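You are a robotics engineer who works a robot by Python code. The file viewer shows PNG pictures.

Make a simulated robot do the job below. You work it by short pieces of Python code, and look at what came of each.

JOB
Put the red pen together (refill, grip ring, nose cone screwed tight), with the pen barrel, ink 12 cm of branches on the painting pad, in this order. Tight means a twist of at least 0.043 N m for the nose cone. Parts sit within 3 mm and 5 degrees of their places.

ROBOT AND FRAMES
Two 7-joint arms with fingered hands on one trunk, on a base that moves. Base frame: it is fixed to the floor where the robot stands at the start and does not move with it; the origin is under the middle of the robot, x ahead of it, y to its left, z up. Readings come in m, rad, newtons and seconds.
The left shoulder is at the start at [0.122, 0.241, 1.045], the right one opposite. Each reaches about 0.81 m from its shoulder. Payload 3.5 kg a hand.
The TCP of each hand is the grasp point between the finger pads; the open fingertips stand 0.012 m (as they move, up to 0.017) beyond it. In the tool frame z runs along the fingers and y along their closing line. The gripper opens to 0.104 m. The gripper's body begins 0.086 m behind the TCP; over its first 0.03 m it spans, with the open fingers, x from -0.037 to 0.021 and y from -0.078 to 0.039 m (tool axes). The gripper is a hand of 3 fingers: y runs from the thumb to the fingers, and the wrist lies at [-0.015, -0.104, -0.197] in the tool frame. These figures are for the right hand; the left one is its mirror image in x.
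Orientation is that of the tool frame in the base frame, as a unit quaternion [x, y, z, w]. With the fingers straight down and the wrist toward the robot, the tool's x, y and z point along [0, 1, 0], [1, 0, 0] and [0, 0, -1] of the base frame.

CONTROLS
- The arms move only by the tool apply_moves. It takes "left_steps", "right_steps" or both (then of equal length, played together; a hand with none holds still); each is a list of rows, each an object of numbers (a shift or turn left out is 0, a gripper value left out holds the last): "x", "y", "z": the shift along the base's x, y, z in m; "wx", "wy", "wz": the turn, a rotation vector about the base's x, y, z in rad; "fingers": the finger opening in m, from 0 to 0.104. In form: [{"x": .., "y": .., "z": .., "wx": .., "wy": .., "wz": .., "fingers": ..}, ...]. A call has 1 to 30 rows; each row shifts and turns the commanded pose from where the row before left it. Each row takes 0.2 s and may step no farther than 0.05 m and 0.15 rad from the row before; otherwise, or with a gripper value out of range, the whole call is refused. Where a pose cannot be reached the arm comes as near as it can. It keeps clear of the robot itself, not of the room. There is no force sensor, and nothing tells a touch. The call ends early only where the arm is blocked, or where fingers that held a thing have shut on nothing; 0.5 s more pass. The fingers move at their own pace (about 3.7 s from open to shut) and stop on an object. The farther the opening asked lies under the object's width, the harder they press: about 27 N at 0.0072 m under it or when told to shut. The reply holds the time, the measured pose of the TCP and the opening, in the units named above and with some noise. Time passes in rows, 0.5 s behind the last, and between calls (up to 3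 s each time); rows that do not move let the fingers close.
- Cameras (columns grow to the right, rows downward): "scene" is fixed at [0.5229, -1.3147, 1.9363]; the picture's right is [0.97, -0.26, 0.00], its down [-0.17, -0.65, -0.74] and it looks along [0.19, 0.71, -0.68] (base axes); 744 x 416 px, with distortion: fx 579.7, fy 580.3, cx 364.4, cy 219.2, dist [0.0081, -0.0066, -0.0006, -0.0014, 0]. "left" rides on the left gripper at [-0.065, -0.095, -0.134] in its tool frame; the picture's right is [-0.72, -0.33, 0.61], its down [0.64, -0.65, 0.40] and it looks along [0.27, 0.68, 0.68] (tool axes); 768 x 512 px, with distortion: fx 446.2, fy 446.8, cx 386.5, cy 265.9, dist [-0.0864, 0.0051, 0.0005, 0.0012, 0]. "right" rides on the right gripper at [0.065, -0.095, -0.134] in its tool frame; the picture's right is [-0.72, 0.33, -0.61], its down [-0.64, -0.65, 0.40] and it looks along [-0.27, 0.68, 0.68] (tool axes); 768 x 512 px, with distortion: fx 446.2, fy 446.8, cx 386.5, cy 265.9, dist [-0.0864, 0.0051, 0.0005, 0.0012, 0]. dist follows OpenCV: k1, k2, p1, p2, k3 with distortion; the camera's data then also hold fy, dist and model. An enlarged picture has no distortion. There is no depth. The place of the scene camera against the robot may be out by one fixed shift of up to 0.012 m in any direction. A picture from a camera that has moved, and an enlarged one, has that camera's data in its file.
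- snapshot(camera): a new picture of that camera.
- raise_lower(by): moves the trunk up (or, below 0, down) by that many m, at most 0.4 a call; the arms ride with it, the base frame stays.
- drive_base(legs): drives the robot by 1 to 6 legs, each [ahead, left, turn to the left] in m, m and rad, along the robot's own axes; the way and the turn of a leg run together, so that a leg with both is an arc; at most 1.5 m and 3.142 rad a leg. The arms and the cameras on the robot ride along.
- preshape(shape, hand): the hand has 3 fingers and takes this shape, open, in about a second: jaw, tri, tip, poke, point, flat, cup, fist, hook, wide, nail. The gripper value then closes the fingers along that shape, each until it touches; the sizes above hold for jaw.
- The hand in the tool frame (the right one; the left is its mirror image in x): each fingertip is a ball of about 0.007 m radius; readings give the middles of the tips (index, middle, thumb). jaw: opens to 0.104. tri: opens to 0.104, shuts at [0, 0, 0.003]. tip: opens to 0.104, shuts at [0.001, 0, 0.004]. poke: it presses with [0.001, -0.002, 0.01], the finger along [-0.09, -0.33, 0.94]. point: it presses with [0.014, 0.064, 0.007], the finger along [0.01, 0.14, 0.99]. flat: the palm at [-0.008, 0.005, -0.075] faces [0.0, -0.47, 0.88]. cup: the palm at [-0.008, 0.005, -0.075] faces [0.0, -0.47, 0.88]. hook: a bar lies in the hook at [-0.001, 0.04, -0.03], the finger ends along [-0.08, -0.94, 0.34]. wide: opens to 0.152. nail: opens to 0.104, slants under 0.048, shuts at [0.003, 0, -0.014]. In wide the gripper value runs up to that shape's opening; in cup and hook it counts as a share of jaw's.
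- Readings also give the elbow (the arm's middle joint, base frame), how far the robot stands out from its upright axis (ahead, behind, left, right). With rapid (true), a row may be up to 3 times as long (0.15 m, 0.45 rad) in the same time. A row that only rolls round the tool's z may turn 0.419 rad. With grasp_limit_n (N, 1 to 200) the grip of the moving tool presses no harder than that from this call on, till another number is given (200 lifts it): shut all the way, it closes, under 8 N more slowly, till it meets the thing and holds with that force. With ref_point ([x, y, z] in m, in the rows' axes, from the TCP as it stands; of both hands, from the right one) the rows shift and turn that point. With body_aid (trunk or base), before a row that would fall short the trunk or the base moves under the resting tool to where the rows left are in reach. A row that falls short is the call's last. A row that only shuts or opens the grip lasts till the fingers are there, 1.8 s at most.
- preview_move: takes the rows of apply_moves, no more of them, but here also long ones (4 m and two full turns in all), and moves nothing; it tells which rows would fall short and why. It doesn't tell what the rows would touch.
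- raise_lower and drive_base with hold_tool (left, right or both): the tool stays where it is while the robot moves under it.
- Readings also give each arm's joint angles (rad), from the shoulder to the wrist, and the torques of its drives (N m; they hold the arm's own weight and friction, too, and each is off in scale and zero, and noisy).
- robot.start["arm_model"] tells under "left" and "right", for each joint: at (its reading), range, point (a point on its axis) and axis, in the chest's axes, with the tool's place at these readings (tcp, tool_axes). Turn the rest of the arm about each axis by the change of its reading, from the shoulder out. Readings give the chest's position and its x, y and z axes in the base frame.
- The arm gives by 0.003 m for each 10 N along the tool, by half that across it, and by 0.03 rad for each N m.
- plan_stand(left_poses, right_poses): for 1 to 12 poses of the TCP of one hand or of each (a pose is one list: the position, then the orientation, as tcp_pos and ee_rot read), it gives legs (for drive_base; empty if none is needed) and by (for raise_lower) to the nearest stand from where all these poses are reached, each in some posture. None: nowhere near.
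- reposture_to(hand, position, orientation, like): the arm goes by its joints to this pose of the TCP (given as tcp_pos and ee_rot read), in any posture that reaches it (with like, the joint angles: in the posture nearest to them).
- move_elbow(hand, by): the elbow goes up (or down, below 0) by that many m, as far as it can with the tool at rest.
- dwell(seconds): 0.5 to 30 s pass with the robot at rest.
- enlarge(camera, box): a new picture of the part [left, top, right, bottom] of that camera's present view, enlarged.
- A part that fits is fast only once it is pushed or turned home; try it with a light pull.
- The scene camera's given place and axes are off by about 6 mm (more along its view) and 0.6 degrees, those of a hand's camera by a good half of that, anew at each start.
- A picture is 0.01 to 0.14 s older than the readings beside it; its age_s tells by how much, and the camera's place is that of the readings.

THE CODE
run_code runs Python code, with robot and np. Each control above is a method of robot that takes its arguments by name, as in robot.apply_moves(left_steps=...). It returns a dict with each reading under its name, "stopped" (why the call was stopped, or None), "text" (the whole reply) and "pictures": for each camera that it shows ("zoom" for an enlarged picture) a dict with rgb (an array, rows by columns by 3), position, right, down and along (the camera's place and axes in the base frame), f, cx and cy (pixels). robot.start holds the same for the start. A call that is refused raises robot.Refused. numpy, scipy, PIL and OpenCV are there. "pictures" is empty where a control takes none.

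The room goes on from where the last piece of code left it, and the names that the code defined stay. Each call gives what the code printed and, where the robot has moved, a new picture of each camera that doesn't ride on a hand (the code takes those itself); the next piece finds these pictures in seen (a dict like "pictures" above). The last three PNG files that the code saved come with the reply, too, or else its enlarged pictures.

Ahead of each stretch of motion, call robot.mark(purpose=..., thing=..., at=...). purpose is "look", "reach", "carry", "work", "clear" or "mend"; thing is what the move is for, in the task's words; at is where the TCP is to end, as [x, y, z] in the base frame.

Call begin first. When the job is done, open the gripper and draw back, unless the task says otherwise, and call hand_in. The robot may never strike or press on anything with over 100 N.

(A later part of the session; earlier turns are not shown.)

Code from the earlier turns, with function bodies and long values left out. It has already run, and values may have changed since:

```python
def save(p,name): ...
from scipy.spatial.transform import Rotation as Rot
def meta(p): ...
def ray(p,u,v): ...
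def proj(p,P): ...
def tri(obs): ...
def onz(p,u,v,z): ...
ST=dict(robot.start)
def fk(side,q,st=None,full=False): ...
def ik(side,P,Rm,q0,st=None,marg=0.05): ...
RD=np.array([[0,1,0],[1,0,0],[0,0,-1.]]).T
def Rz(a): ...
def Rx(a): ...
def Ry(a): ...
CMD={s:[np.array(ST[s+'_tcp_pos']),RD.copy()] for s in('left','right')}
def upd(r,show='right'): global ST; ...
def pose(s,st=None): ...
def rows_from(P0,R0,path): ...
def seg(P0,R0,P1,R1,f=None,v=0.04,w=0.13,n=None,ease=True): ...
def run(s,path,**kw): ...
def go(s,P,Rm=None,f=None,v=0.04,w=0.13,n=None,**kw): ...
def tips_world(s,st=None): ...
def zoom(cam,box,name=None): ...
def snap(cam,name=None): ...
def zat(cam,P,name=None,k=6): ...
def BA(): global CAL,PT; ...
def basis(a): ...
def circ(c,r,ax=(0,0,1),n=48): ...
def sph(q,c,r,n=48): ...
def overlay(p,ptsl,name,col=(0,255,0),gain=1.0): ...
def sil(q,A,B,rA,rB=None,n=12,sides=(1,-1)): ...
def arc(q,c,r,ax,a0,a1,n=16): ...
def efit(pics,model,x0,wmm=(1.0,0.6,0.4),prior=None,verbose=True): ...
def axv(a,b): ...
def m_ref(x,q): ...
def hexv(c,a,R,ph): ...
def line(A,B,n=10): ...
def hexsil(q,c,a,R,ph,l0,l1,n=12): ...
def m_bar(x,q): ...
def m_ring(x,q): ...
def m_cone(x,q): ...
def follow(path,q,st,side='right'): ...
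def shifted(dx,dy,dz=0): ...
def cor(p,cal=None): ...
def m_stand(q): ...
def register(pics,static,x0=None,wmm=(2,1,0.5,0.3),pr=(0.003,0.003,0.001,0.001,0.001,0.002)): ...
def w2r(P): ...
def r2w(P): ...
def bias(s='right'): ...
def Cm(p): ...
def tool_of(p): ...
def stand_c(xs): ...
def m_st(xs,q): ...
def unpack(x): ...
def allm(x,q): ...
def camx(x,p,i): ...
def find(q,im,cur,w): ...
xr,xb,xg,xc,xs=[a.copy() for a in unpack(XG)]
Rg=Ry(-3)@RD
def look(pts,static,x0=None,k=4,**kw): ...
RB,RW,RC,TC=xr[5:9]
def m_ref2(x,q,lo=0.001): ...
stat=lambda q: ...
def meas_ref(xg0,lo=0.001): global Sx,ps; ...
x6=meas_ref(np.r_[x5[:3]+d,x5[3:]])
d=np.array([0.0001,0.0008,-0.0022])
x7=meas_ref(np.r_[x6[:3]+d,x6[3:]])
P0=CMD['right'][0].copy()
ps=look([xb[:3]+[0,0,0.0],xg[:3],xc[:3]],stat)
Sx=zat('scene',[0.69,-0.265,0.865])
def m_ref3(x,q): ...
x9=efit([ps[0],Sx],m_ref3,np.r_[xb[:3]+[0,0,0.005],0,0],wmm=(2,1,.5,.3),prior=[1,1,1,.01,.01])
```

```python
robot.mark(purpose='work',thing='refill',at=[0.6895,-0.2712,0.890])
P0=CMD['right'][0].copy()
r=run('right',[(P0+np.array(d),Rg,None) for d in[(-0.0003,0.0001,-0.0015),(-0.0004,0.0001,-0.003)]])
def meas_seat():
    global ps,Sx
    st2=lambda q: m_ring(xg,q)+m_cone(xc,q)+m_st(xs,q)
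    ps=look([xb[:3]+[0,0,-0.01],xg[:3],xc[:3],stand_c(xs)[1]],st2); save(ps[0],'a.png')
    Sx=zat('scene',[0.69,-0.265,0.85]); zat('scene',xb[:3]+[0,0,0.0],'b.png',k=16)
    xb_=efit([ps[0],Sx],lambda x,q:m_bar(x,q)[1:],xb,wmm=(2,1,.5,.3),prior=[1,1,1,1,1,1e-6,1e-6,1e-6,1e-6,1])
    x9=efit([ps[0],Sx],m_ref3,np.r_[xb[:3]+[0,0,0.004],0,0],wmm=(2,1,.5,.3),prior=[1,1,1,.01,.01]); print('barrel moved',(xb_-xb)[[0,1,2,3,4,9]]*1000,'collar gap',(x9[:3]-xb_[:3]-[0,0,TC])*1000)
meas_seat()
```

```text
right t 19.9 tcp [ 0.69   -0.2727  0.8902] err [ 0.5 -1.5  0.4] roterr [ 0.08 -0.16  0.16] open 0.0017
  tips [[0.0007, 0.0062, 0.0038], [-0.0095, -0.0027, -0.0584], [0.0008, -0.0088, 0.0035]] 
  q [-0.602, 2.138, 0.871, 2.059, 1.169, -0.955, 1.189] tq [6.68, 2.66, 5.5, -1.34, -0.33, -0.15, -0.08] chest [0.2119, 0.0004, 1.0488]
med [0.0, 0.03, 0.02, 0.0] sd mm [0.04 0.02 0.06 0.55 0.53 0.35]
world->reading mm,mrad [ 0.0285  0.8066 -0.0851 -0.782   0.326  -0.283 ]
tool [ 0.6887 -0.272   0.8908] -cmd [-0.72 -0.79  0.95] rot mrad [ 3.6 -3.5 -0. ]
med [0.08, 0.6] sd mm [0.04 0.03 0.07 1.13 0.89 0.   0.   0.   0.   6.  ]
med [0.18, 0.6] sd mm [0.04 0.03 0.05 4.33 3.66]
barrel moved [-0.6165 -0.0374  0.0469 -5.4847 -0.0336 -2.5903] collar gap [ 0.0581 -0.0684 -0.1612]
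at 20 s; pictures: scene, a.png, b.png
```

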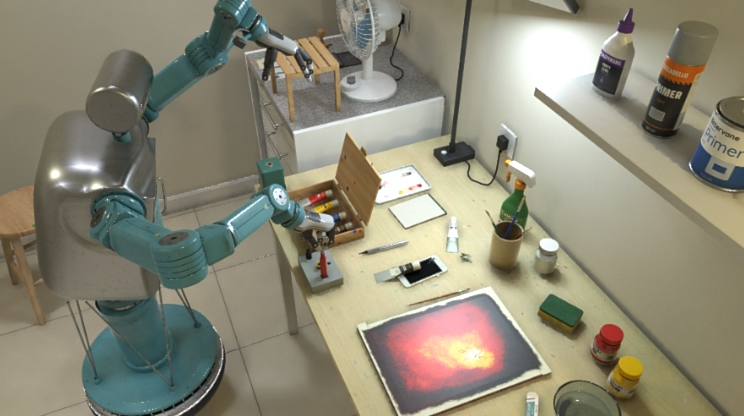

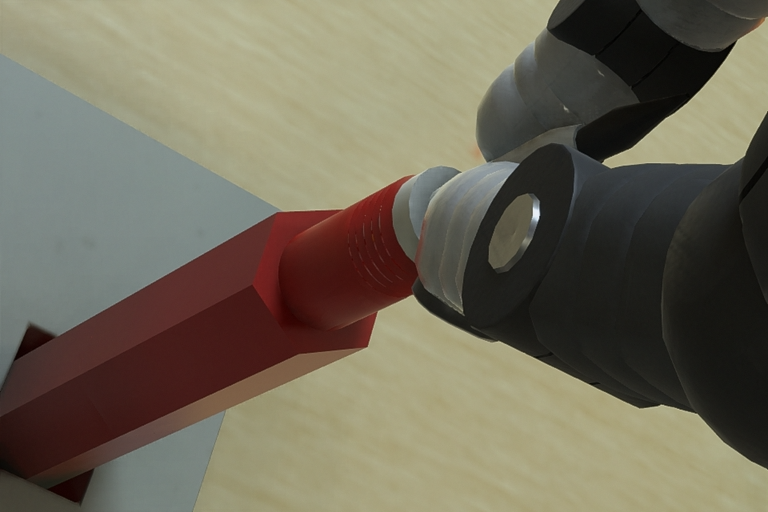

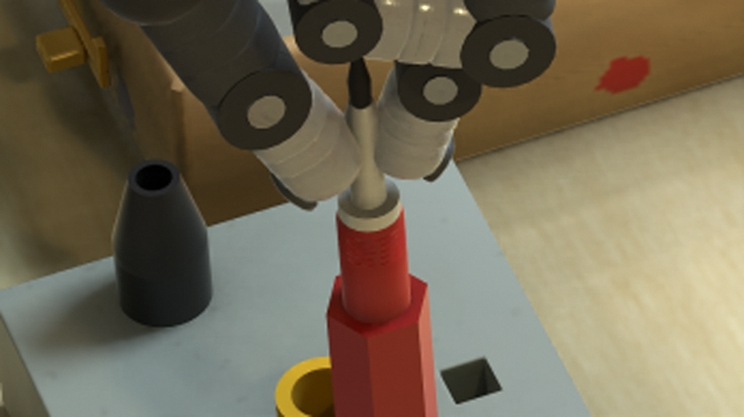

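```python
Pseat=CMD['right'][0].copy()
r=go('right',Pseat+[0.0004,0,0.0045],n=2)
meas_seat()
```

```text
right t 20.6 tcp [ 0.6893 -0.2717  0.8928] err [-0.6 -0.5 -1.5] roterr [0.08 0.   0.  ] open 0.0017
  tips [[0.0007, 0.0062, 0.0038], [-0.0095, -0.0027, -0.0584], [0.0008, -0.0088, 0.0035]] 
  q [-0.597, 2.138, 0.871, 2.059, 1.178, -0.958, 1.183] tq [8.01, 2.64, 7.09, -1.53, -0.63, -0.04, -0.1] chest [0.2121, 0.0003, 1.0487]
med [0.0, 0.07, 0.04, 0.0] sd mm [0.04 0.03 0.07 0.59 0.73 0.47]
world->reading mm,mrad [ 0.3509  0.2725 -0.5636 -1.572   1.0306 -1.5615]
tool [ 0.6884 -0.2721  0.8926] -cmd [-1.41 -0.85 -1.68] rot mrad [ 4.  -1.1  0.3]
med [0.08, 0.6] sd mm [0.04 0.03 0.06 1.08 0.86 0.   0.   0.   0.   5.55]
med [0.2, 0.6] sd mm [0.04 0.03 0.06 6.01 4.78]
barrel moved [-0.8382 -0.2329  1.2061 -5.2832 -3.3275 12.9978] collar gap [ 0.0356 -0.0576 -0.1134]
at 21 s; pictures: scene, a.png, b.png
```

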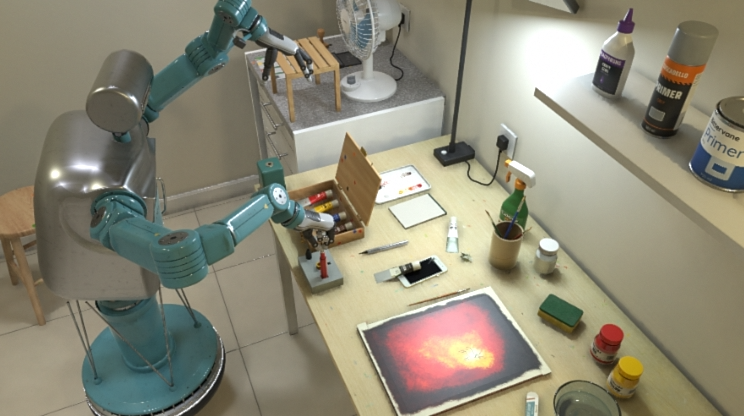

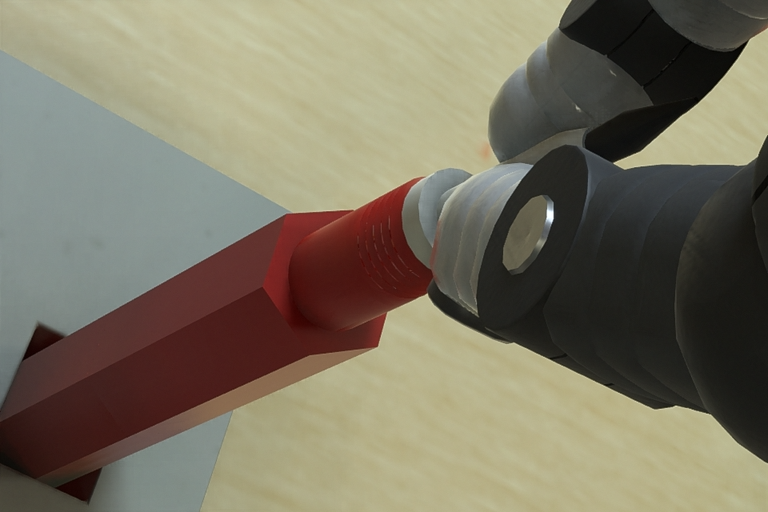

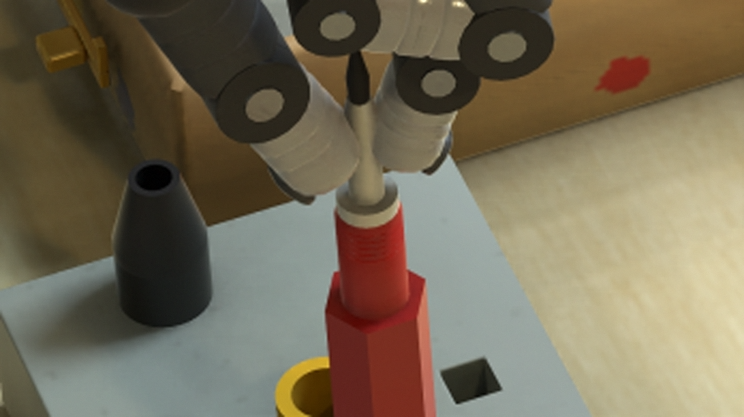

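```python
robot.mark(purpose='clear',thing='refill',at=[0.686,-0.25,0.935])
P0=Pseat+[0.001,0.0003,0.0012]
path=[(P0,Rg,None),(P0,Rg,0.016)]+[(P0+np.array(d),Rg,0.05) for d in[(0,0,0.012),(0,0.003,0.032),(-0.003,0.02,0.044)]]
r=run('right',path)
Rr=Rx(-8)@Ry(-3)@RD
print(Rr@[0,0,-1])
ringc=np.array([xg[0],xg[1],0.78+0.0098])
off_tri=np.array([0,0.0005,0.0037])
Pr=ringc-Rr@off_tri
robot.mark(purpose='reach',thing='grip ring',at=[float(a) for a in Pr])
r=upd(robot.preshape(shape='tri',hand='right'))
P1=Pr+[0,0.003,0.115]; P2=Pr+[0,0,0.035]
r=run('right',seg(*CMD['right'],P1,Rr,0.032,n=3)+seg(P1,Rr,P2,Rr,0.032,n=7))
stat=lambda q: m_ring(xg,q)+m_cone(xc,q)+m_st(xs,q)
ps=look([xg[:3]+[0,0,0.02],xc[:3],stand_c(xs)[1]],stat)
snap('right','a.png'); zat('scene',[0.685,-0.25,0.86],'b.png'); snap('left','c.png')
```

```text
right t 22.8 tcp [ 0.6857 -0.2527  0.9351] err [-1.8 -1.8  0.1] roterr [ 0.08  0.   -0.08] open 0.0502
  tips [[-0.0002, 0.0321, 0.0031], [-0.0091, -0.0039, -0.0467], [0.0002, -0.0333, 0.0033]] 
  q [-0.513, 2.199, 0.913, 2.049, 1.304, -1.021, 1.169] tq [7.69, 1.86, 6.61, -2.15, -0.63, 0.08, -0.05] chest [0.212, 0.0001, 1.0487]
[-0.0523  0.139   0.9889]
right t 23.7 tcp [ 0.6858 -0.2528  0.935 ] err [-1.7 -1.9 -0. ] roterr [0.08 0.   0.  ] open 0.0974
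  tips [[0.0077, 0.058, 0.003], [-0.0086, 0.0563, 0.0047], [0.0003, -0.0591, 0.0023]] 
  q [-0.515, 2.197, 0.913, 2.049, 1.304, -1.019, 1.169] tq [7.71, 2.15, 6.45, -2.3, -0.66, 0.05, -0.08] chest [0.2121, 0.0003, 1.0487]
right t 26.2 tcp [ 0.6809 -0.237   0.8277] err [-0.9 -0.8 -0.7] roterr [-0.04  0.    0.11] open 0.0322
  tips [[0.0091, 0.0229, 0.0035], [-0.009, 0.0229, 0.0035], [0.0005, -0.0244, 0.0026]] 
  q [-0.749, 2.351, 0.826, 2.107, 0.92, -1.045, 1.491] tq [8.1, 1.69, 6.27, -1.47, -0.77, -0.2, -0.03] chest [0.2119, 0.0004, 1.0491]
med [0.0, 0.03, 0.0] sd mm [0.03 0.02 0.04 0.41 0.45 0.28]
world->reading mm,mrad [-0.5645  0.891   0.8009  1.2675  0.4466 -0.6478]
tool [ 0.6818 -0.2373  0.8276] -cmd [ 0.03 -1.09 -0.86] rot mrad [-0.5 -1.8  0.3]
at 26 s; pictures: scene, a.png, b.png, c.png
```

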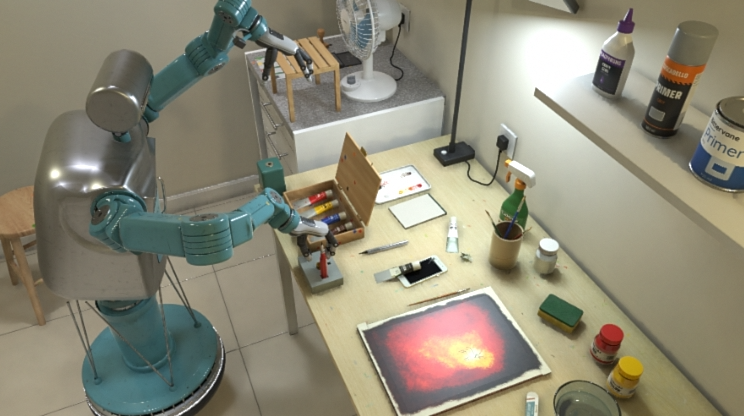

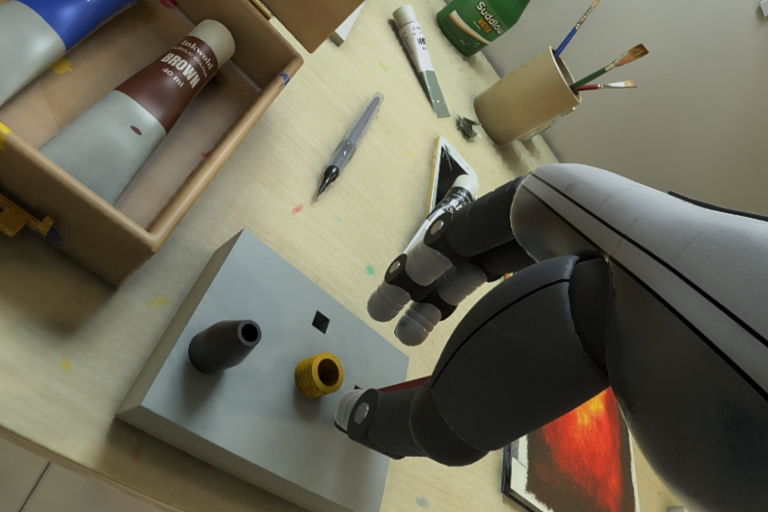

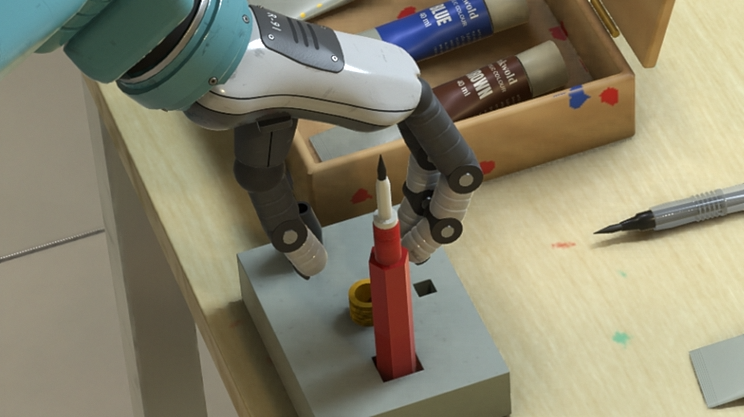

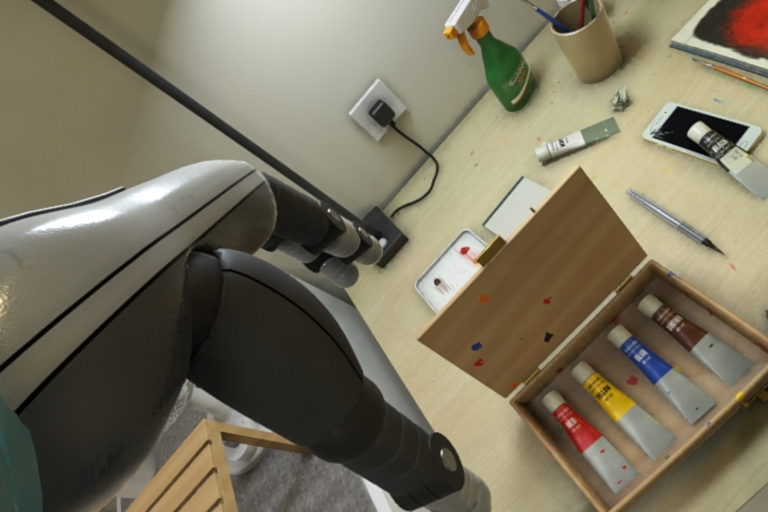

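```python
Pg=Pr+[0,0.0009,0.0006]
r=run('right',seg(*CMD['right'],Pg,Rr,0.026,n=4)+[(Pg,Rr,0.0)]*2,grasp_limit_n=10)
ps=look([xg[:3],xc[:3],stand_c(xs)[1]],lambda q:m_cone(xc,q)+m_st(xs,q))
overlay(ps[0],m_ring(xg,cor(ps[0])),'a.png'); zat('scene',[0.685,-0.25,0.83],'b.png',k=8)
P,Rm=tool_of(ps[0]); print(P+np.array(ST['right_fingertips'])@Rm.T)
```

```text
right t 28.6 tcp [ 0.6807 -0.2364  0.7939] err [-1.1 -1.1 -0.1] roterr [-0.04  0.    0.11] open 0.0119
  tips [[0.009, 0.0112, 0.0037], [-0.0069, 0.0114, 0.0037], [-0.0006, -0.0144, 0.0022]] 
  q [-0.836, 2.367, 0.803, 2.091, 0.81, -1.028, 1.567] tq [8.28, 0.82, 6.2, -0.65, -0.71, -0.26, -0.12] chest [0.2119, 0.0003, 1.0491]
med [0.0, 0.08, 0.0] sd mm [0.09 0.04 0.09 0.6  0.41 0.68]
world->reading mm,mrad [0.0131 0.3118 0.3336 1.1674 1.1607 0.6486]
tool [ 0.681  -0.2375  0.7939] -cmd [-0.73 -2.21 -0.16] rot mrad [-0.3 -2.  -0.9]
[[ 0.6924 -0.229   0.7896]
 [ 0.6926 -0.2448  0.7918]
 [ 0.6668 -0.2385  0.791 ]]
at 29 s; pictures: scene, a.png, b.png
```

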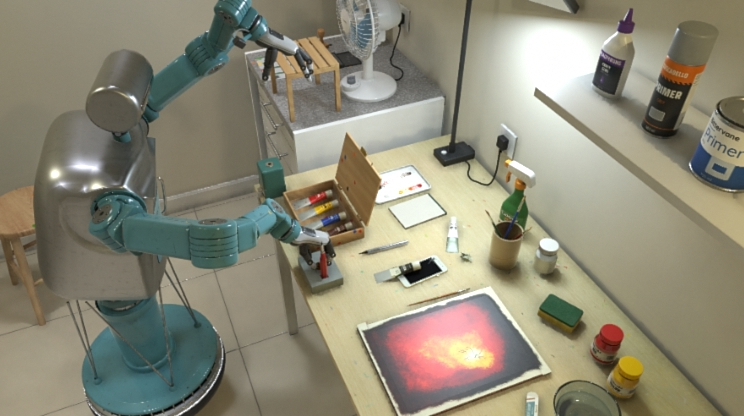

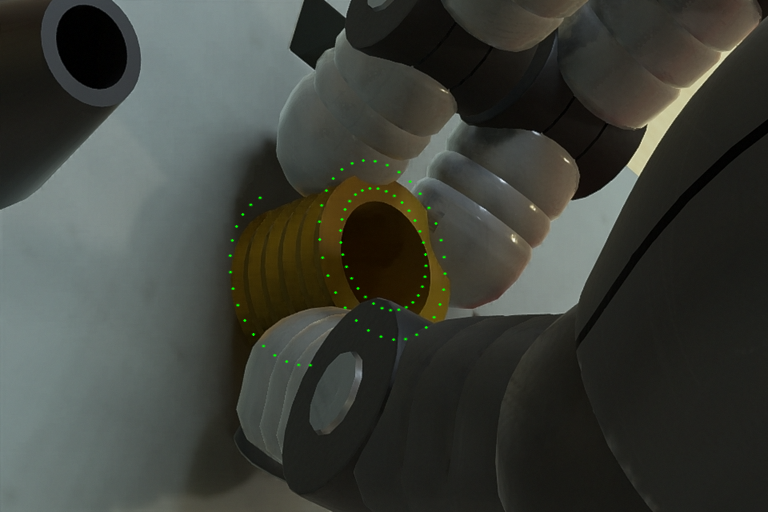

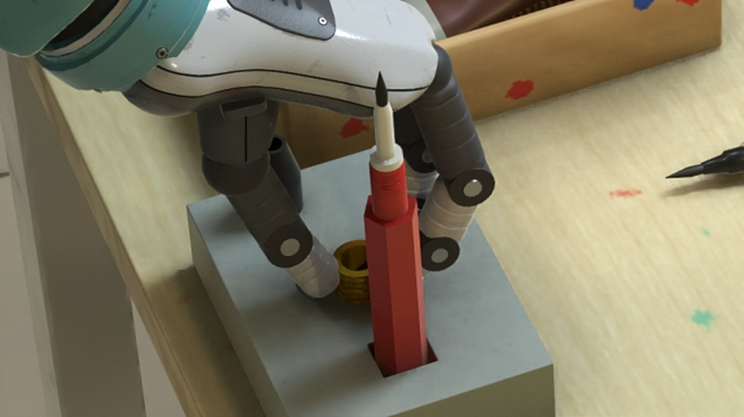

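```python
robot.mark(purpose='carry',thing='grip ring',at=[0.688,-0.270,0.864])
P0=CMD['right'][0].copy()
path=[(P0+np.array(d),Rr,None) for d in [(0,0.0005,0.006),(0,0.001,0.02),(0,0.001,0.05),(0,0.001,0.085),(0,0,0.118),(0.001,-0.008,0.136),(0.004,-0.022,0.140),(0.0065,-0.0335,0.137)]]
r=run('right',path)
def m_pen(x,q,tip=True,collar=True,neck=True):
    xx=np.r_[x[:5],xb[5:9],x[5]]; a=axv(x[3],x[4]); c=x[:3]+a*TC; B=m_bar(xx,q); out=B[3:]
    if neck: out+=B[1:3]
    if collar: out+=[arc(q,c,RC,a,90,135,8),arc(q,c,RC,a,225,270,8),arc(q,c-a*TC,RC,a,-90,90)]
    if tip: out+=sil(q,c+a*0.008,c+a*0.021,RW)
    return out
xp=np.r_[xb[:5],xb[9]]
def m_ring2(x,q):
    c=x[:3];a=axv(x[3],x[4]); return [circ(c,xg[3],a,40),circ(c,xg[4],a,32),arc(q,c-a*xg[5],xg[4],a,-85,85,24)]
stat=lambda q:m_cone(xc,q)+m_st(xs,q)
def meas_ring(g0,**kw):
    global ps,Sx,xp
    ps=look([g0[:3]-[0,0,0.018],xb[:3]-[0,0,0.04],xc[:3],stand_c(xs)[1]],stat)
    Sx=zat('scene',[0.69,-0.268,0.875])
    xp=efit(ps[:2]+[Sx],lambda x,q:m_pen(x,q,**kw),xp,wmm=(1.5,1,.5,.3))
    g=efit([ps[0],Sx],m_ring2,g0,wmm=(1.4,1,.6,.3),prior=[1,1,1,.05,.05])
    a=axv(*xp[3:5]); bot=g[:3]-axv(*g[3:5])*xg[5]; d=bot-xp[:3]
    print('pen',xp*1000,'\nring top',g,'bottom off axis mm',((d-a*(d@a))*1000).round(2),'above mouth',round(d@a*1000,2))
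    overlay(ps[0],m_ring2(g,cor(ps[0]))+m_pen(xp,cor(ps[0]),**kw),'a.png',gain=1.4)
    Z=zat('scene',g[:3]-[0,0,0.01],k=16); overlay(Z,[c[::2] for c in m_ring2(g,cor(Z))],'b.png')
    return g
g1=meas_ring(np.r_[xg[:3]+[-0.0008,-0.0005,0]+[0.0065,-0.033,0.137],0,0])
```

```text
right t 30.6 tcp [ 0.6882 -0.2707  0.9311] err [-0.1 -1.9  0.1] roterr [ 0.13 -0.15  0.21] open 0.0105
  tips [[0.009, 0.0112, 0.0037], [-0.0091, 0.0094, 0.0044], [-0.0003, -0.0137, 0.0031]] 
  q [-0.503, 2.243, 0.874, 2.046, 1.25, -1.086, 1.145] tq [7.74, 2.1, 6.24, -1.91, -0.75, -0.05, -0.04] chest [0.2114, 0.0009, 1.0498]
med [0.0, 0.0, 0.09, 0.0] sd mm [0.05 0.03 0.1  0.58 0.5  0.44]
world->reading mm,mrad [-1.7898 -0.0167 -0.8766 -1.7868  0.0259 -0.9916]
tool [ 0.6877 -0.2702  0.9301] -cmd [-0.55 -1.39 -0.93] rot mrad [ 3.3 -1.7  1.1]
med [0.1, 0.28, 0.61] sd mm [0.02 0.02 0.05 0.76 0.74 4.52]
med [0.2, 0.04] sd mm [0.03 0.02 0.02 3.46 2.84]
pen [ 687.7681 -270.6984  872.0991   -1.7982   -0.1718  155.589 ] 
ring top [ 0.6874 -0.2698  0.9297 -0.0059  0.0371] bottom off axis mm [-0.25  0.38 -0.  ] above mouth 44.73
at 31 s; pictures: scene, a.png, b.png
```

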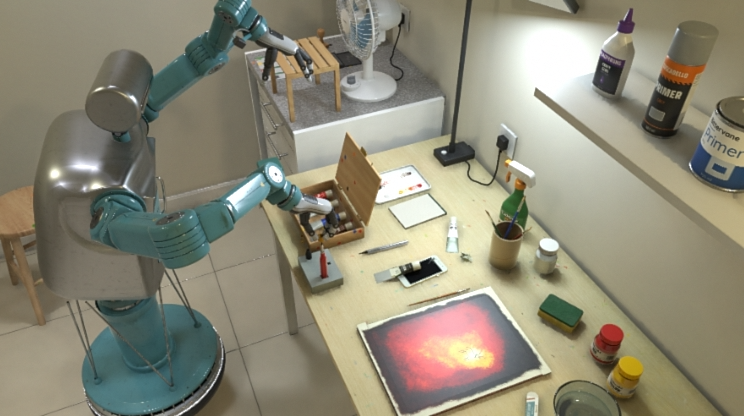

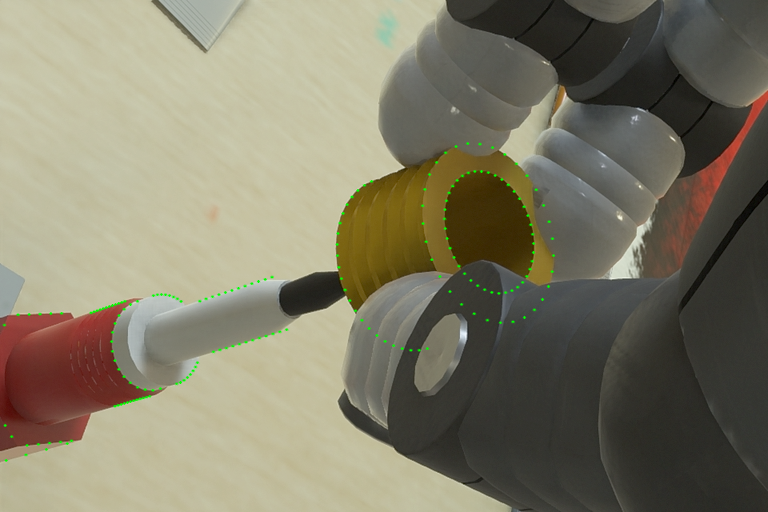

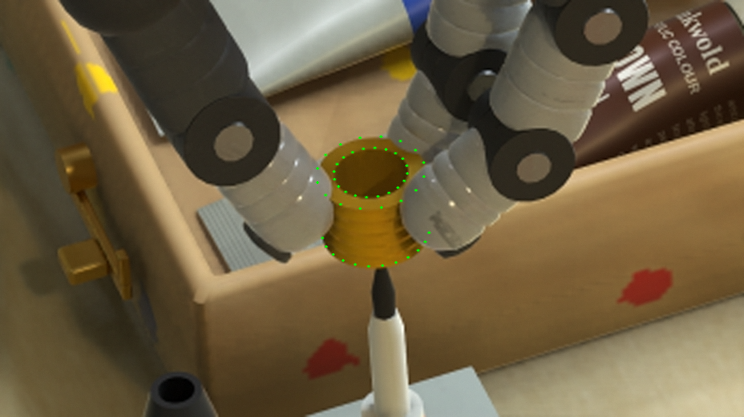

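```python
def align(g,h,above,gain=1.0):
    a=axv(*xp[3:5]); ag=axv(*g[3:5]); bot=g[:3]-ag*h; dR=Rot.from_rotvec(gain*np.cross(ag,a)).as_matrix()
    T=tool_of(ps[0])[0]; goal=xp[:3]+a*above; Tn=goal+dR@(T-bot); an=dR@ag
    return CMD['right'][0]+Tn-T, dR@CMD['right'][1], np.r_[goal+an*h,an[:2]/an[2]]
P,Rm,gp=align(g1,xg[5],0.005)
r=go('right',P,Rm,n=5)
g2=meas_ring(gp,tip=False,collar=False)
```

```text
right t 32.1 tcp [ 0.6868 -0.2709  0.891 ] err [-1.8 -1.2 -0.3] roterr [-0.22 -0.07  0.15] open 0.0105
  tips [[0.009, 0.0112, 0.0037], [-0.0091, 0.0094, 0.0044], [-0.0003, -0.0137, 0.0031]] 
  q [-0.579, 2.224, 0.833, 2.07, 1.138, -1.018, 1.23] tq [7.46, 2.0, 6.39, -1.7, -0.75, -0.11, -0.03] chest [0.2114, 0.0009, 1.0499]
med [0.0, 0.0, 0.16, 0.0] sd mm [0.05 0.03 0.07 0.46 0.66 0.46]
world->reading mm,mrad [ 0.3979  0.4524  0.1662  0.2121 -1.4304  0.4098]
tool [ 0.6872 -0.2706  0.8898] -cmd [-1.44 -0.97 -1.46] rot mrad [-2.  -1.8  0.1]
med [0.02, 0.08, 0.63] sd mm [0.04 0.03 0.06 1.06 0.92 3.56]
med [0.09, 0.56] sd mm [0.03 0.02 0.03 3.83 3.19]
pen [ 687.6674 -270.6593  872.121    -3.4908    0.9303  152.8231] 
ring top [ 0.6868 -0.2703  0.8894  0.0002  0.0056] bottom off axis mm [-0.81  0.32 -0.  ] above mouth 4.49
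at 32 s; pictures: scene, a.png, b.png
```

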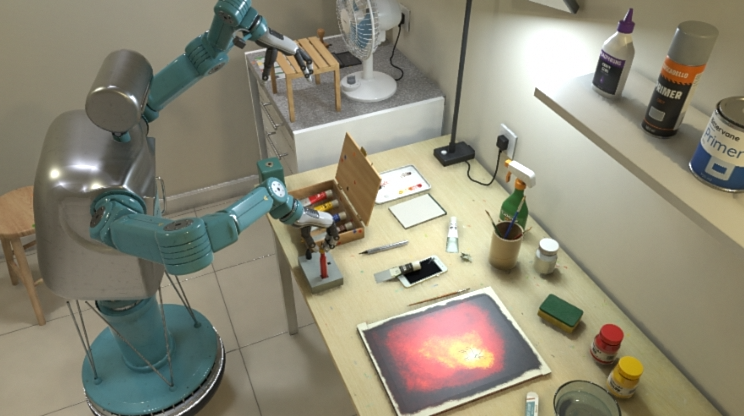

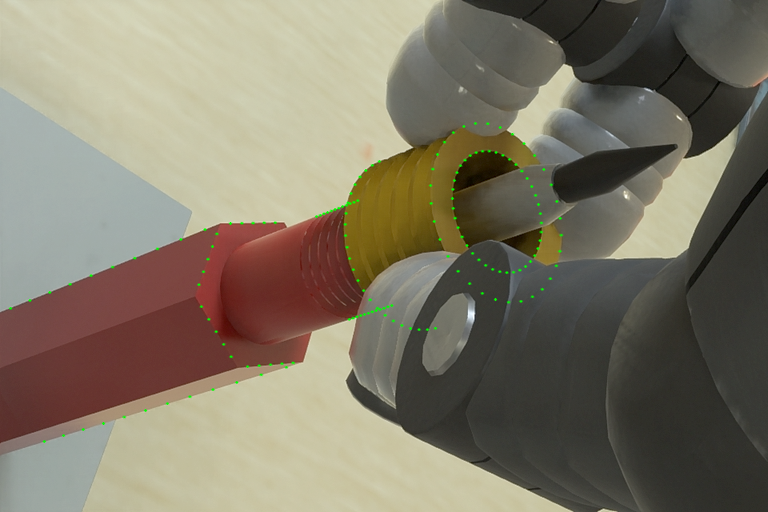

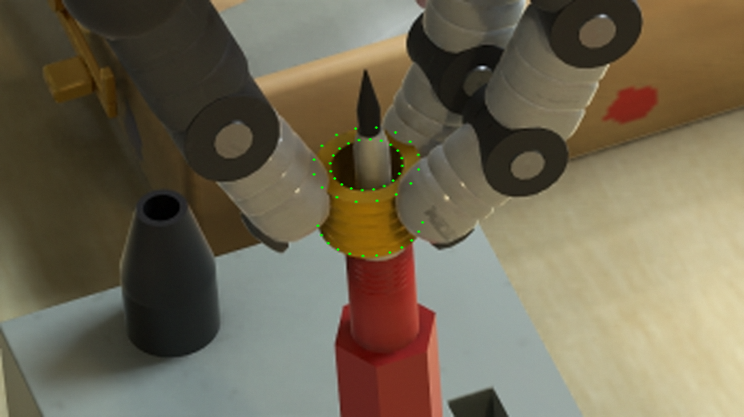

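```python
P0=CMD['right'][0].copy(); Rm=CMD['right'][1]
r=run('right',[(P0+[0.0008,-0.0003,-0.0008],Rm,None),(P0+[0.0008,-0.0003,-0.0036],Rm,None)])
g3=meas_ring(np.r_[g2[:3]+[0.0008,-0.0003,-0.0036],g2[3:]],tip=False,collar=False,neck=False)
```

```text
right t 32.9 tcp [ 0.6891 -0.2706  0.8869] err [-0.3 -0.6 -0.8] roterr [-0.22 -0.07  0.15] open 0.0105
  tips [[0.009, 0.0112, 0.0037], [-0.0091, 0.0094, 0.0044], [-0.0003, -0.0137, 0.0031]] 
  q [-0.586, 2.225, 0.829, 2.068, 1.129, -1.012, 1.236] tq [7.52, 2.06, 6.36, -1.83, -0.58, -0.01, -0.14] chest [0.2114, 0.0009, 1.0499]
med [0.0, 0.0, 0.13, 0.0] sd mm [0.06 0.03 0.08 0.57 0.6  0.5 ]
world->reading mm,mrad [ 0.7887 -0.4368 -0.643  -1.6689  0.4053 -1.0597]
tool [ 0.6878 -0.2708  0.8869] -cmd [-1.6  -0.82 -0.78] rot mrad [-3.2 -1.6  0.8]
med [0.1, 0.17, 0.57] sd mm [0.05 0.05 0.06 1.26 1.1  3.46]
med [0.04, 0.55] sd mm [0.03 0.02 0.03 3.79 3.17]
pen [ 687.7177 -270.6212  872.1316   -2.5595    1.2758  153.7337] 
ring top [ 0.6875 -0.2705  0.8865  0.0008  0.0056] bottom off axis mm [-0.19  0.1  -0.  ] above mouth 1.49
at 33 s; pictures: scene, a.png, b.png
```

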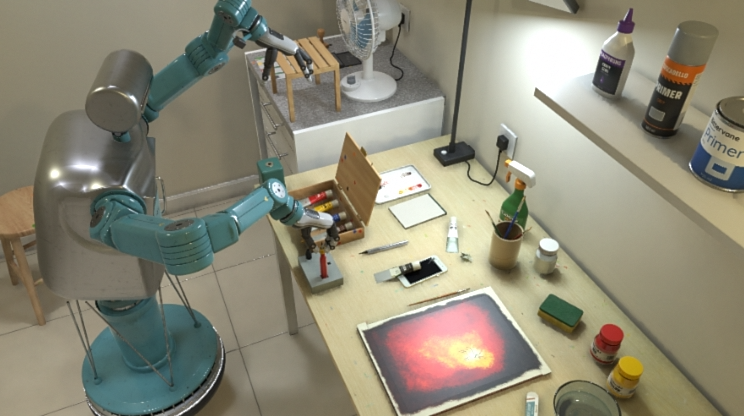

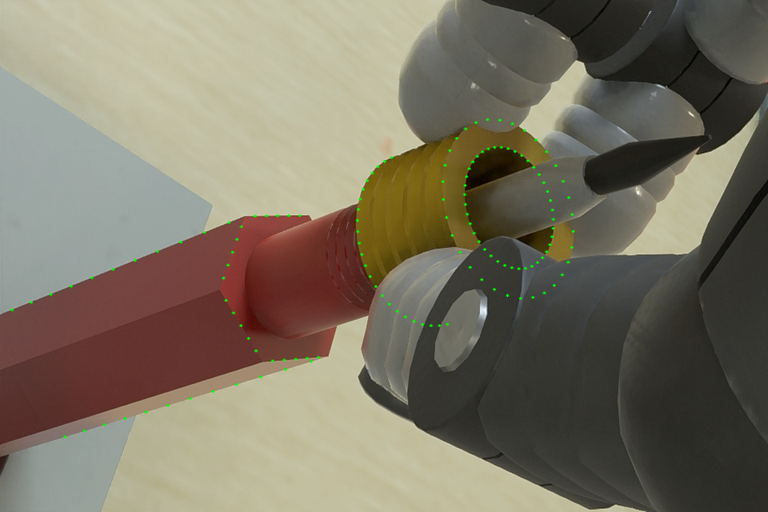

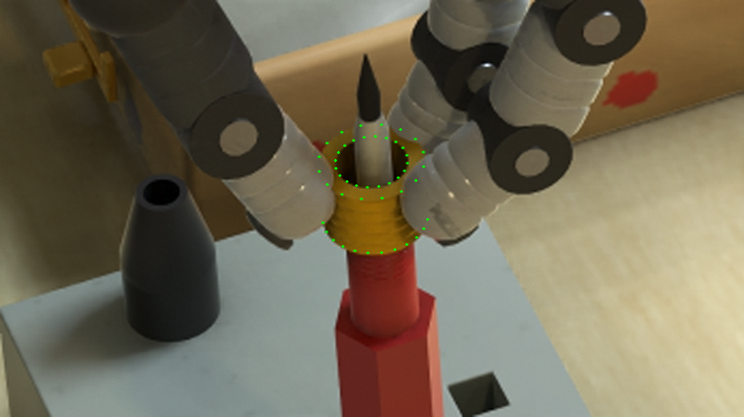

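```python
P0=CMD['right'][0].copy(); Rm=CMD['right'][1]
r=run('right',[(P0+[0.00015,-0.00005,-0.002],Rm,None),(P0+[0.00015,-0.00005,-0.005],Rm,None)])
g4=meas_ring(np.r_[g3[:3]+[0.0001,0,-0.005],g3[3:]],tip=False,collar=False,neck=False)
if g4[2]-g3[2]<-0.004:
    robot.mark(purpose='work',thing='grip ring',at=[0.688,-0.2707,0.863])
    dz=xp[2]-xb[7]+xg[5]-g4[2]; P0=CMD['right'][0].copy()
    r=run('right',[(P0+[0,0,z],Rm,None) for z in (dz*.25,dz*.55,dz*.8,dz*.95,dz-0.001,dz-0.0025)])
    g5=meas_ring(np.r_[g4[:3]+[0,0,dz],g4[3:]],neck=False)
```

```text
right t 33.8 tcp [ 0.689  -0.2703  0.8817] err [-0.6 -0.3 -1. ] roterr [-0.22 -0.07  0.15] open 0.0105
  tips [[0.009, 0.0112, 0.0037], [-0.0091, 0.0094, 0.0044], [-0.0003, -0.0137, 0.0031]] 
  q [-0.599, 2.227, 0.826, 2.068, 1.114, -1.005, 1.246] tq [7.39, 1.6, 6.08, -1.52, -0.73, -0.17, -0.04] chest [0.2114, 0.0009, 1.0499]
med [0.0, 0.0, 0.02, 0.0] sd mm [0.05 0.03 0.07 0.46 0.66 0.5 ]
world->reading mm,mrad [-0.2659  0.4033 -0.2651 -0.2214  1.8202 -0.6187]
tool [ 0.6885 -0.2709  0.8818] -cmd [-1.12 -0.86 -0.94] rot mrad [-2.8 -1.3  1. ]
med [0.2, 0.15, 0.51] sd mm [0.05 0.05 0.06 1.22 1.07 3.45]
med [0.01, 0.47] sd mm [0.03 0.02 0.03 3.71 3.11]
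pen [ 687.6971 -270.6336  872.1605   -2.8332    0.9291  153.479 ] 
ring top [ 0.6881 -0.2705  0.8813 -0.      0.006 ] bottom off axis mm [0.42 0.04 0.  ] above mouth -3.67
right t 35.5 tcp [ 0.6895 -0.2707  0.8642] err [-0.1 -0.7  2.3] roterr [-0.22 -0.23  0.16] open 0.0092
  tips [[0.009, 0.0112, 0.0037], [-0.0091, 0.0094, 0.0044], [-0.0003, -0.0137, 0.0031]] 
  q [-0.651, 2.224, 0.829, 2.072, 1.049, -0.997, 1.286] tq [6.88, 2.18, 4.8, -1.09, -0.23, -0.16, -0.13] chest [0.2117, 0.0004, 1.0494]
med [0.0, 0.0, 0.03, 0.0] sd mm [0.05 0.02 0.07 0.46 0.49 0.48]
world->reading mm,mrad [-0.3129 -0.6345  0.2885  0.3396 -0.1208 -0.5847]
tool [ 0.6891 -0.2705  0.8629] -cmd [-0.48 -0.46  1.01] rot mrad [-2.2 -5.   0. ]
med [0.04, 0.02, 0.61] sd mm [0.03 0.02 0.03 0.77 0.66 5.09]
med [0.0, 0.68] sd mm [0.05 0.03 0.05 6.97 3.95]
pen [ 688.699  -270.1693  871.9317    4.6312    4.1175  144.0269] 
ring top [ 0.6888 -0.2701  0.863   0.0143  0.0006] bottom off axis mm [ 0.    0.17 -0.  ] above mouth -21.77
at 36 s; pictures: scene, a.png, b.png
```

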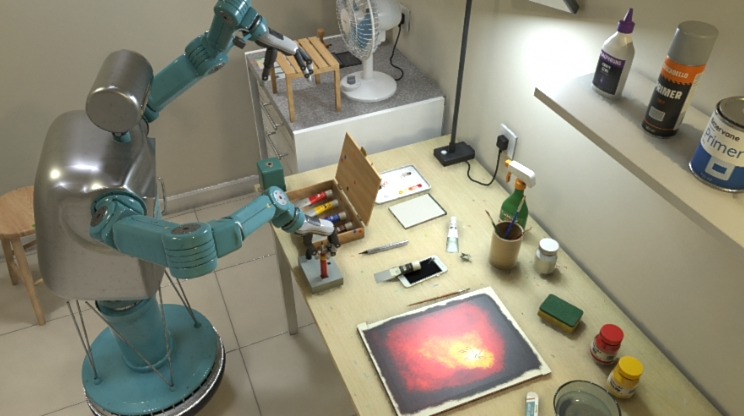

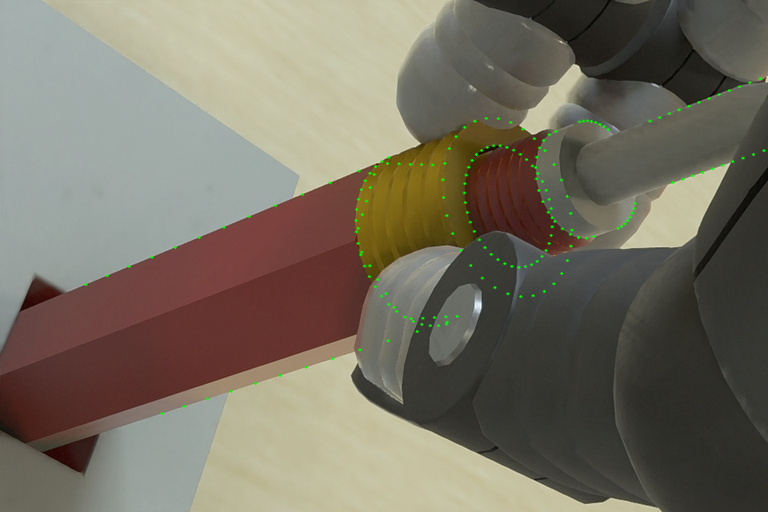

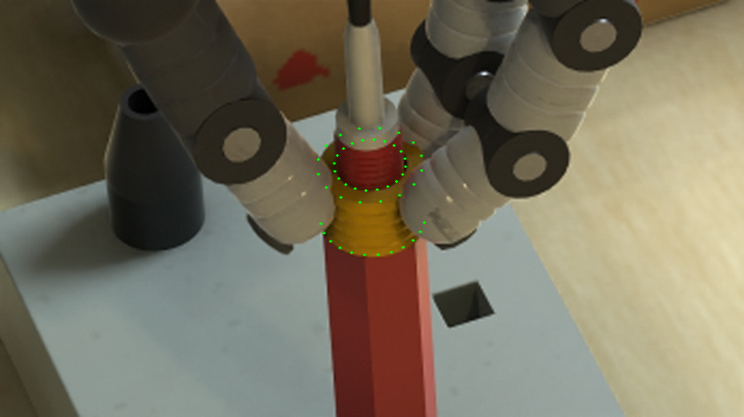

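```python
Pseat=CMD['right'][0].copy()
r=go('right',Pseat+[-0.0003,-0.0002,0.0052],n=2)
g6=meas_ring(np.r_[g5[:3]+[-0.0005,-0.0002,0.0018],g5[3:]],neck=False)
```

```text
right t 36.3 tcp [ 0.687  -0.27    0.8646] err [-2.3  0.2 -2.5] roterr [-0.3   0.   -0.02] open 0.0088
  tips [[0.009, 0.0112, 0.0037], [-0.0091, 0.0094, 0.0044], [-0.0003, -0.0137, 0.0031]] 
  q [-0.642, 2.22, 0.829, 2.077, 1.061, -1.002, 1.279] tq [8.2, 2.14, 6.4, -1.55, -0.71, -0.17, -0.03] chest [0.2119, 0.0004, 1.0492]
med [0.0, 0.0, 0.1, 0.0] sd mm [0.05 0.03 0.07 0.53 0.64 0.45]
world->reading mm,mrad [-0.2126  0.1325 -0.1113 -2.1196  0.9827  0.3301]
tool [ 0.6878 -0.2706  0.8656] -cmd [-1.45 -0.44 -1.51] rot mrad [-2.8 -1.1  0.2]
med [0.23, 0.15, 0.59] sd mm [0.02 0.02 0.03 0.76 0.65 4.4 ]
med [0.0, 0.61] sd mm [0.04 0.03 0.04 7.29 3.58]
pen [ 687.9508 -270.6879  872.0174   -1.3228   -0.5009  146.0457] 
ring top [ 0.6878 -0.2702  0.8647  0.0032  0.0194] bottom off axis mm [-0.25  0.22 -0.  ] above mouth -20.11
at 36 s; pictures: scene, a.png, b.png
```

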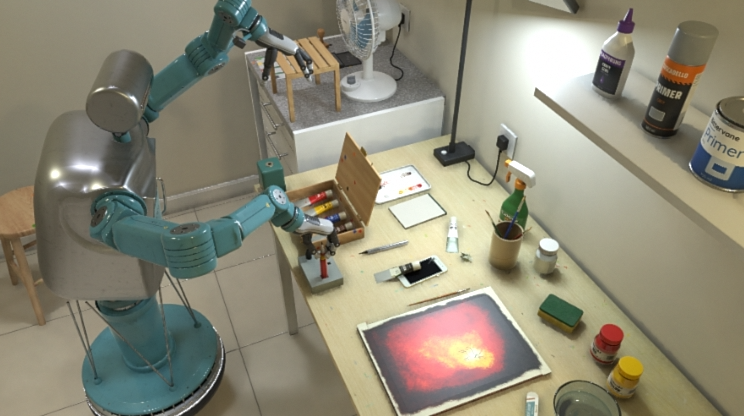

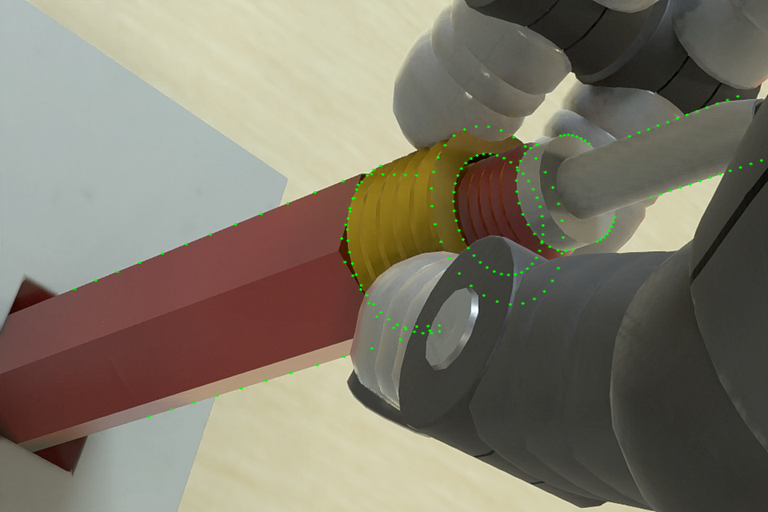

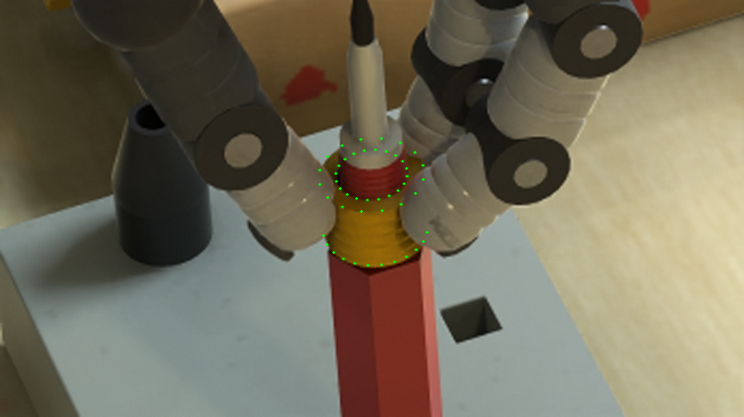

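```python
P0=CMD['right'][0].copy(); Rm=CMD['right'][1]
zs=[0.004,0.010,0.012,0.008,0.002,-0.002,-0.005,-0.0075,-0.009,-0.009]
r=run('right',[(P0+[0,0,z],Rm,0.0) for z in zs],grasp_limit_n=18)
g7=meas_ring(np.r_[g5[:3]+[-0.0004,-0.0002,0],0,0],neck=False)
```

```text
right t 38.5 tcp [ 0.6889 -0.2698  0.8621] err [-0.4  0.4  4. ] roterr [-0.06 -0.4   0.09] open 0.0078
  tips [[0.01, 0.0099, 0.0043], [-0.0095, 0.0088, 0.0044], [-0.0002, -0.0129, 0.0028]] 
  q [-0.649, 2.227, 0.822, 2.075, 1.04, -0.991, 1.297] tq [5.05, 2.05, 3.2, -0.57, 0.06, -0.19, -0.05] chest [0.2113, 0.0005, 1.0494]
med [0.0, 0.0, 0.02, 0.0] sd mm [0.05 0.02 0.07 0.44 0.46 0.42]
world->reading mm,mrad [ 0.71    0.7603 -0.0177 -0.3606 -0.04    0.2492]
tool [ 0.6891 -0.2696  0.8624] -cmd [-0.15  0.64  4.32] rot mrad [-1.9 -8.8  0.7]
med [0.12, 0.06, 0.56] sd mm [0.03 0.02 0.03 0.73 0.61 4.93]
med [0.0, 0.66] sd mm [0.05 0.04 0.06 7.58 4.24]
pen [ 689.1216 -269.2636  872.007     6.4246   12.6198  154.5007] 
ring top [ 0.6892 -0.2695  0.863   0.0162  0.0112] bottom off axis mm [ 0.05 -0.15  0.  ] above mouth -21.87
at 39 s; pictures: scene, a.png, b.png
```

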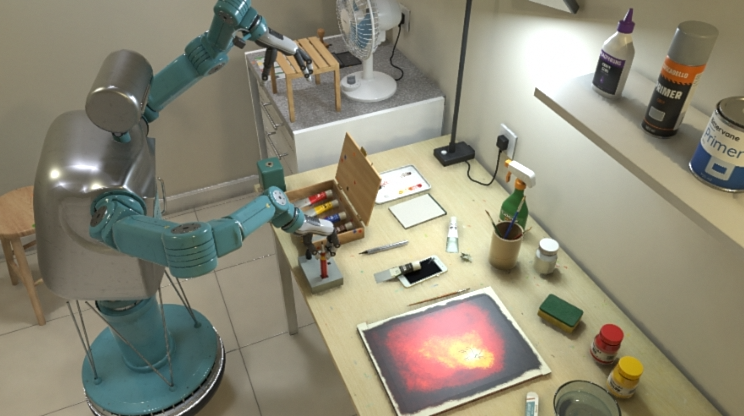

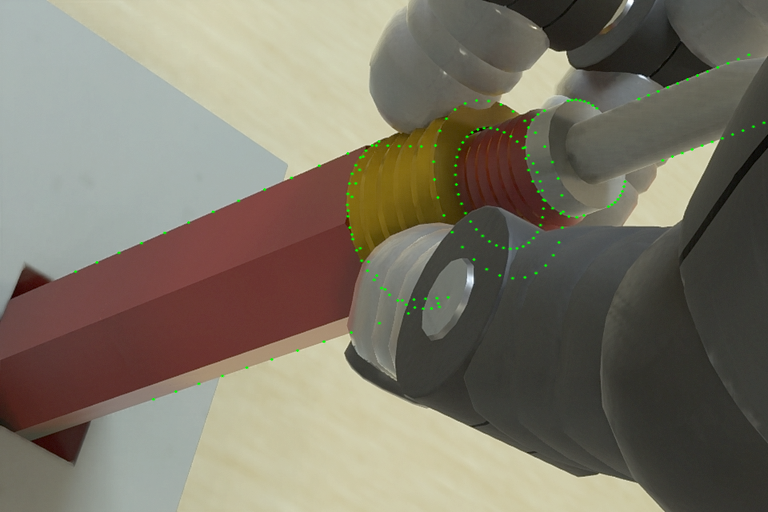

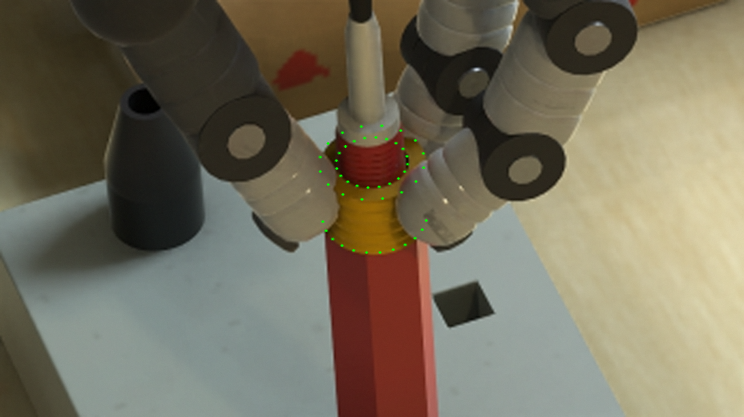

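```python
r=go('right',P0+[0,0,-0.0003],n=3)
g8=meas_ring(np.r_[g6[:3]+[0,0,-0.0003],0,0],neck=False)
```

```text
right t 39.5 tcp [ 0.6895 -0.2713  0.8666] err [ 0.2 -1.1 -0.2] roterr [-0.31  0.01  0.22] open 0.0078
  tips [[0.0086, 0.01, 0.0041], [-0.0095, 0.0088, 0.0044], [-0.0002, -0.0129, 0.0028]] 
  q [-0.635, 2.224, 0.822, 2.073, 1.065, -0.997, 1.278] tq [8.34, 1.69, 6.33, -1.67, -0.63, -0.15, -0.02] chest [0.212, 0.0003, 1.0492]
med [0.0, 0.0, 0.08, 0.0] sd mm [0.05 0.02 0.07 0.42 0.65 0.5 ]
world->reading mm,mrad [-0.097   0.4629 -0.3094 -0.039   2.0137 -0.5472]
tool [ 0.6885 -0.271   0.8661] -cmd [-0.8  -0.79 -0.64] rot mrad [-2.8 -2.   0.9]
med [0.0, 0.0, 0.58] sd mm [0.04 0.04 0.06 1.37 1.36 9.61]
med [0.0, 0.45] sd mm [0.04 0.04 0.05 5.71 7.83]
pen [ 688.6381 -269.1403  871.8072   -5.6763   25.0638  342.4545] 
ring top [ 0.6886 -0.2695  0.8639 -0.0086  0.087 ] bottom off axis mm [-0.01 -0.96  0.02] above mouth -20.75
at 39 s; pictures: scene, a.png, b.png
```

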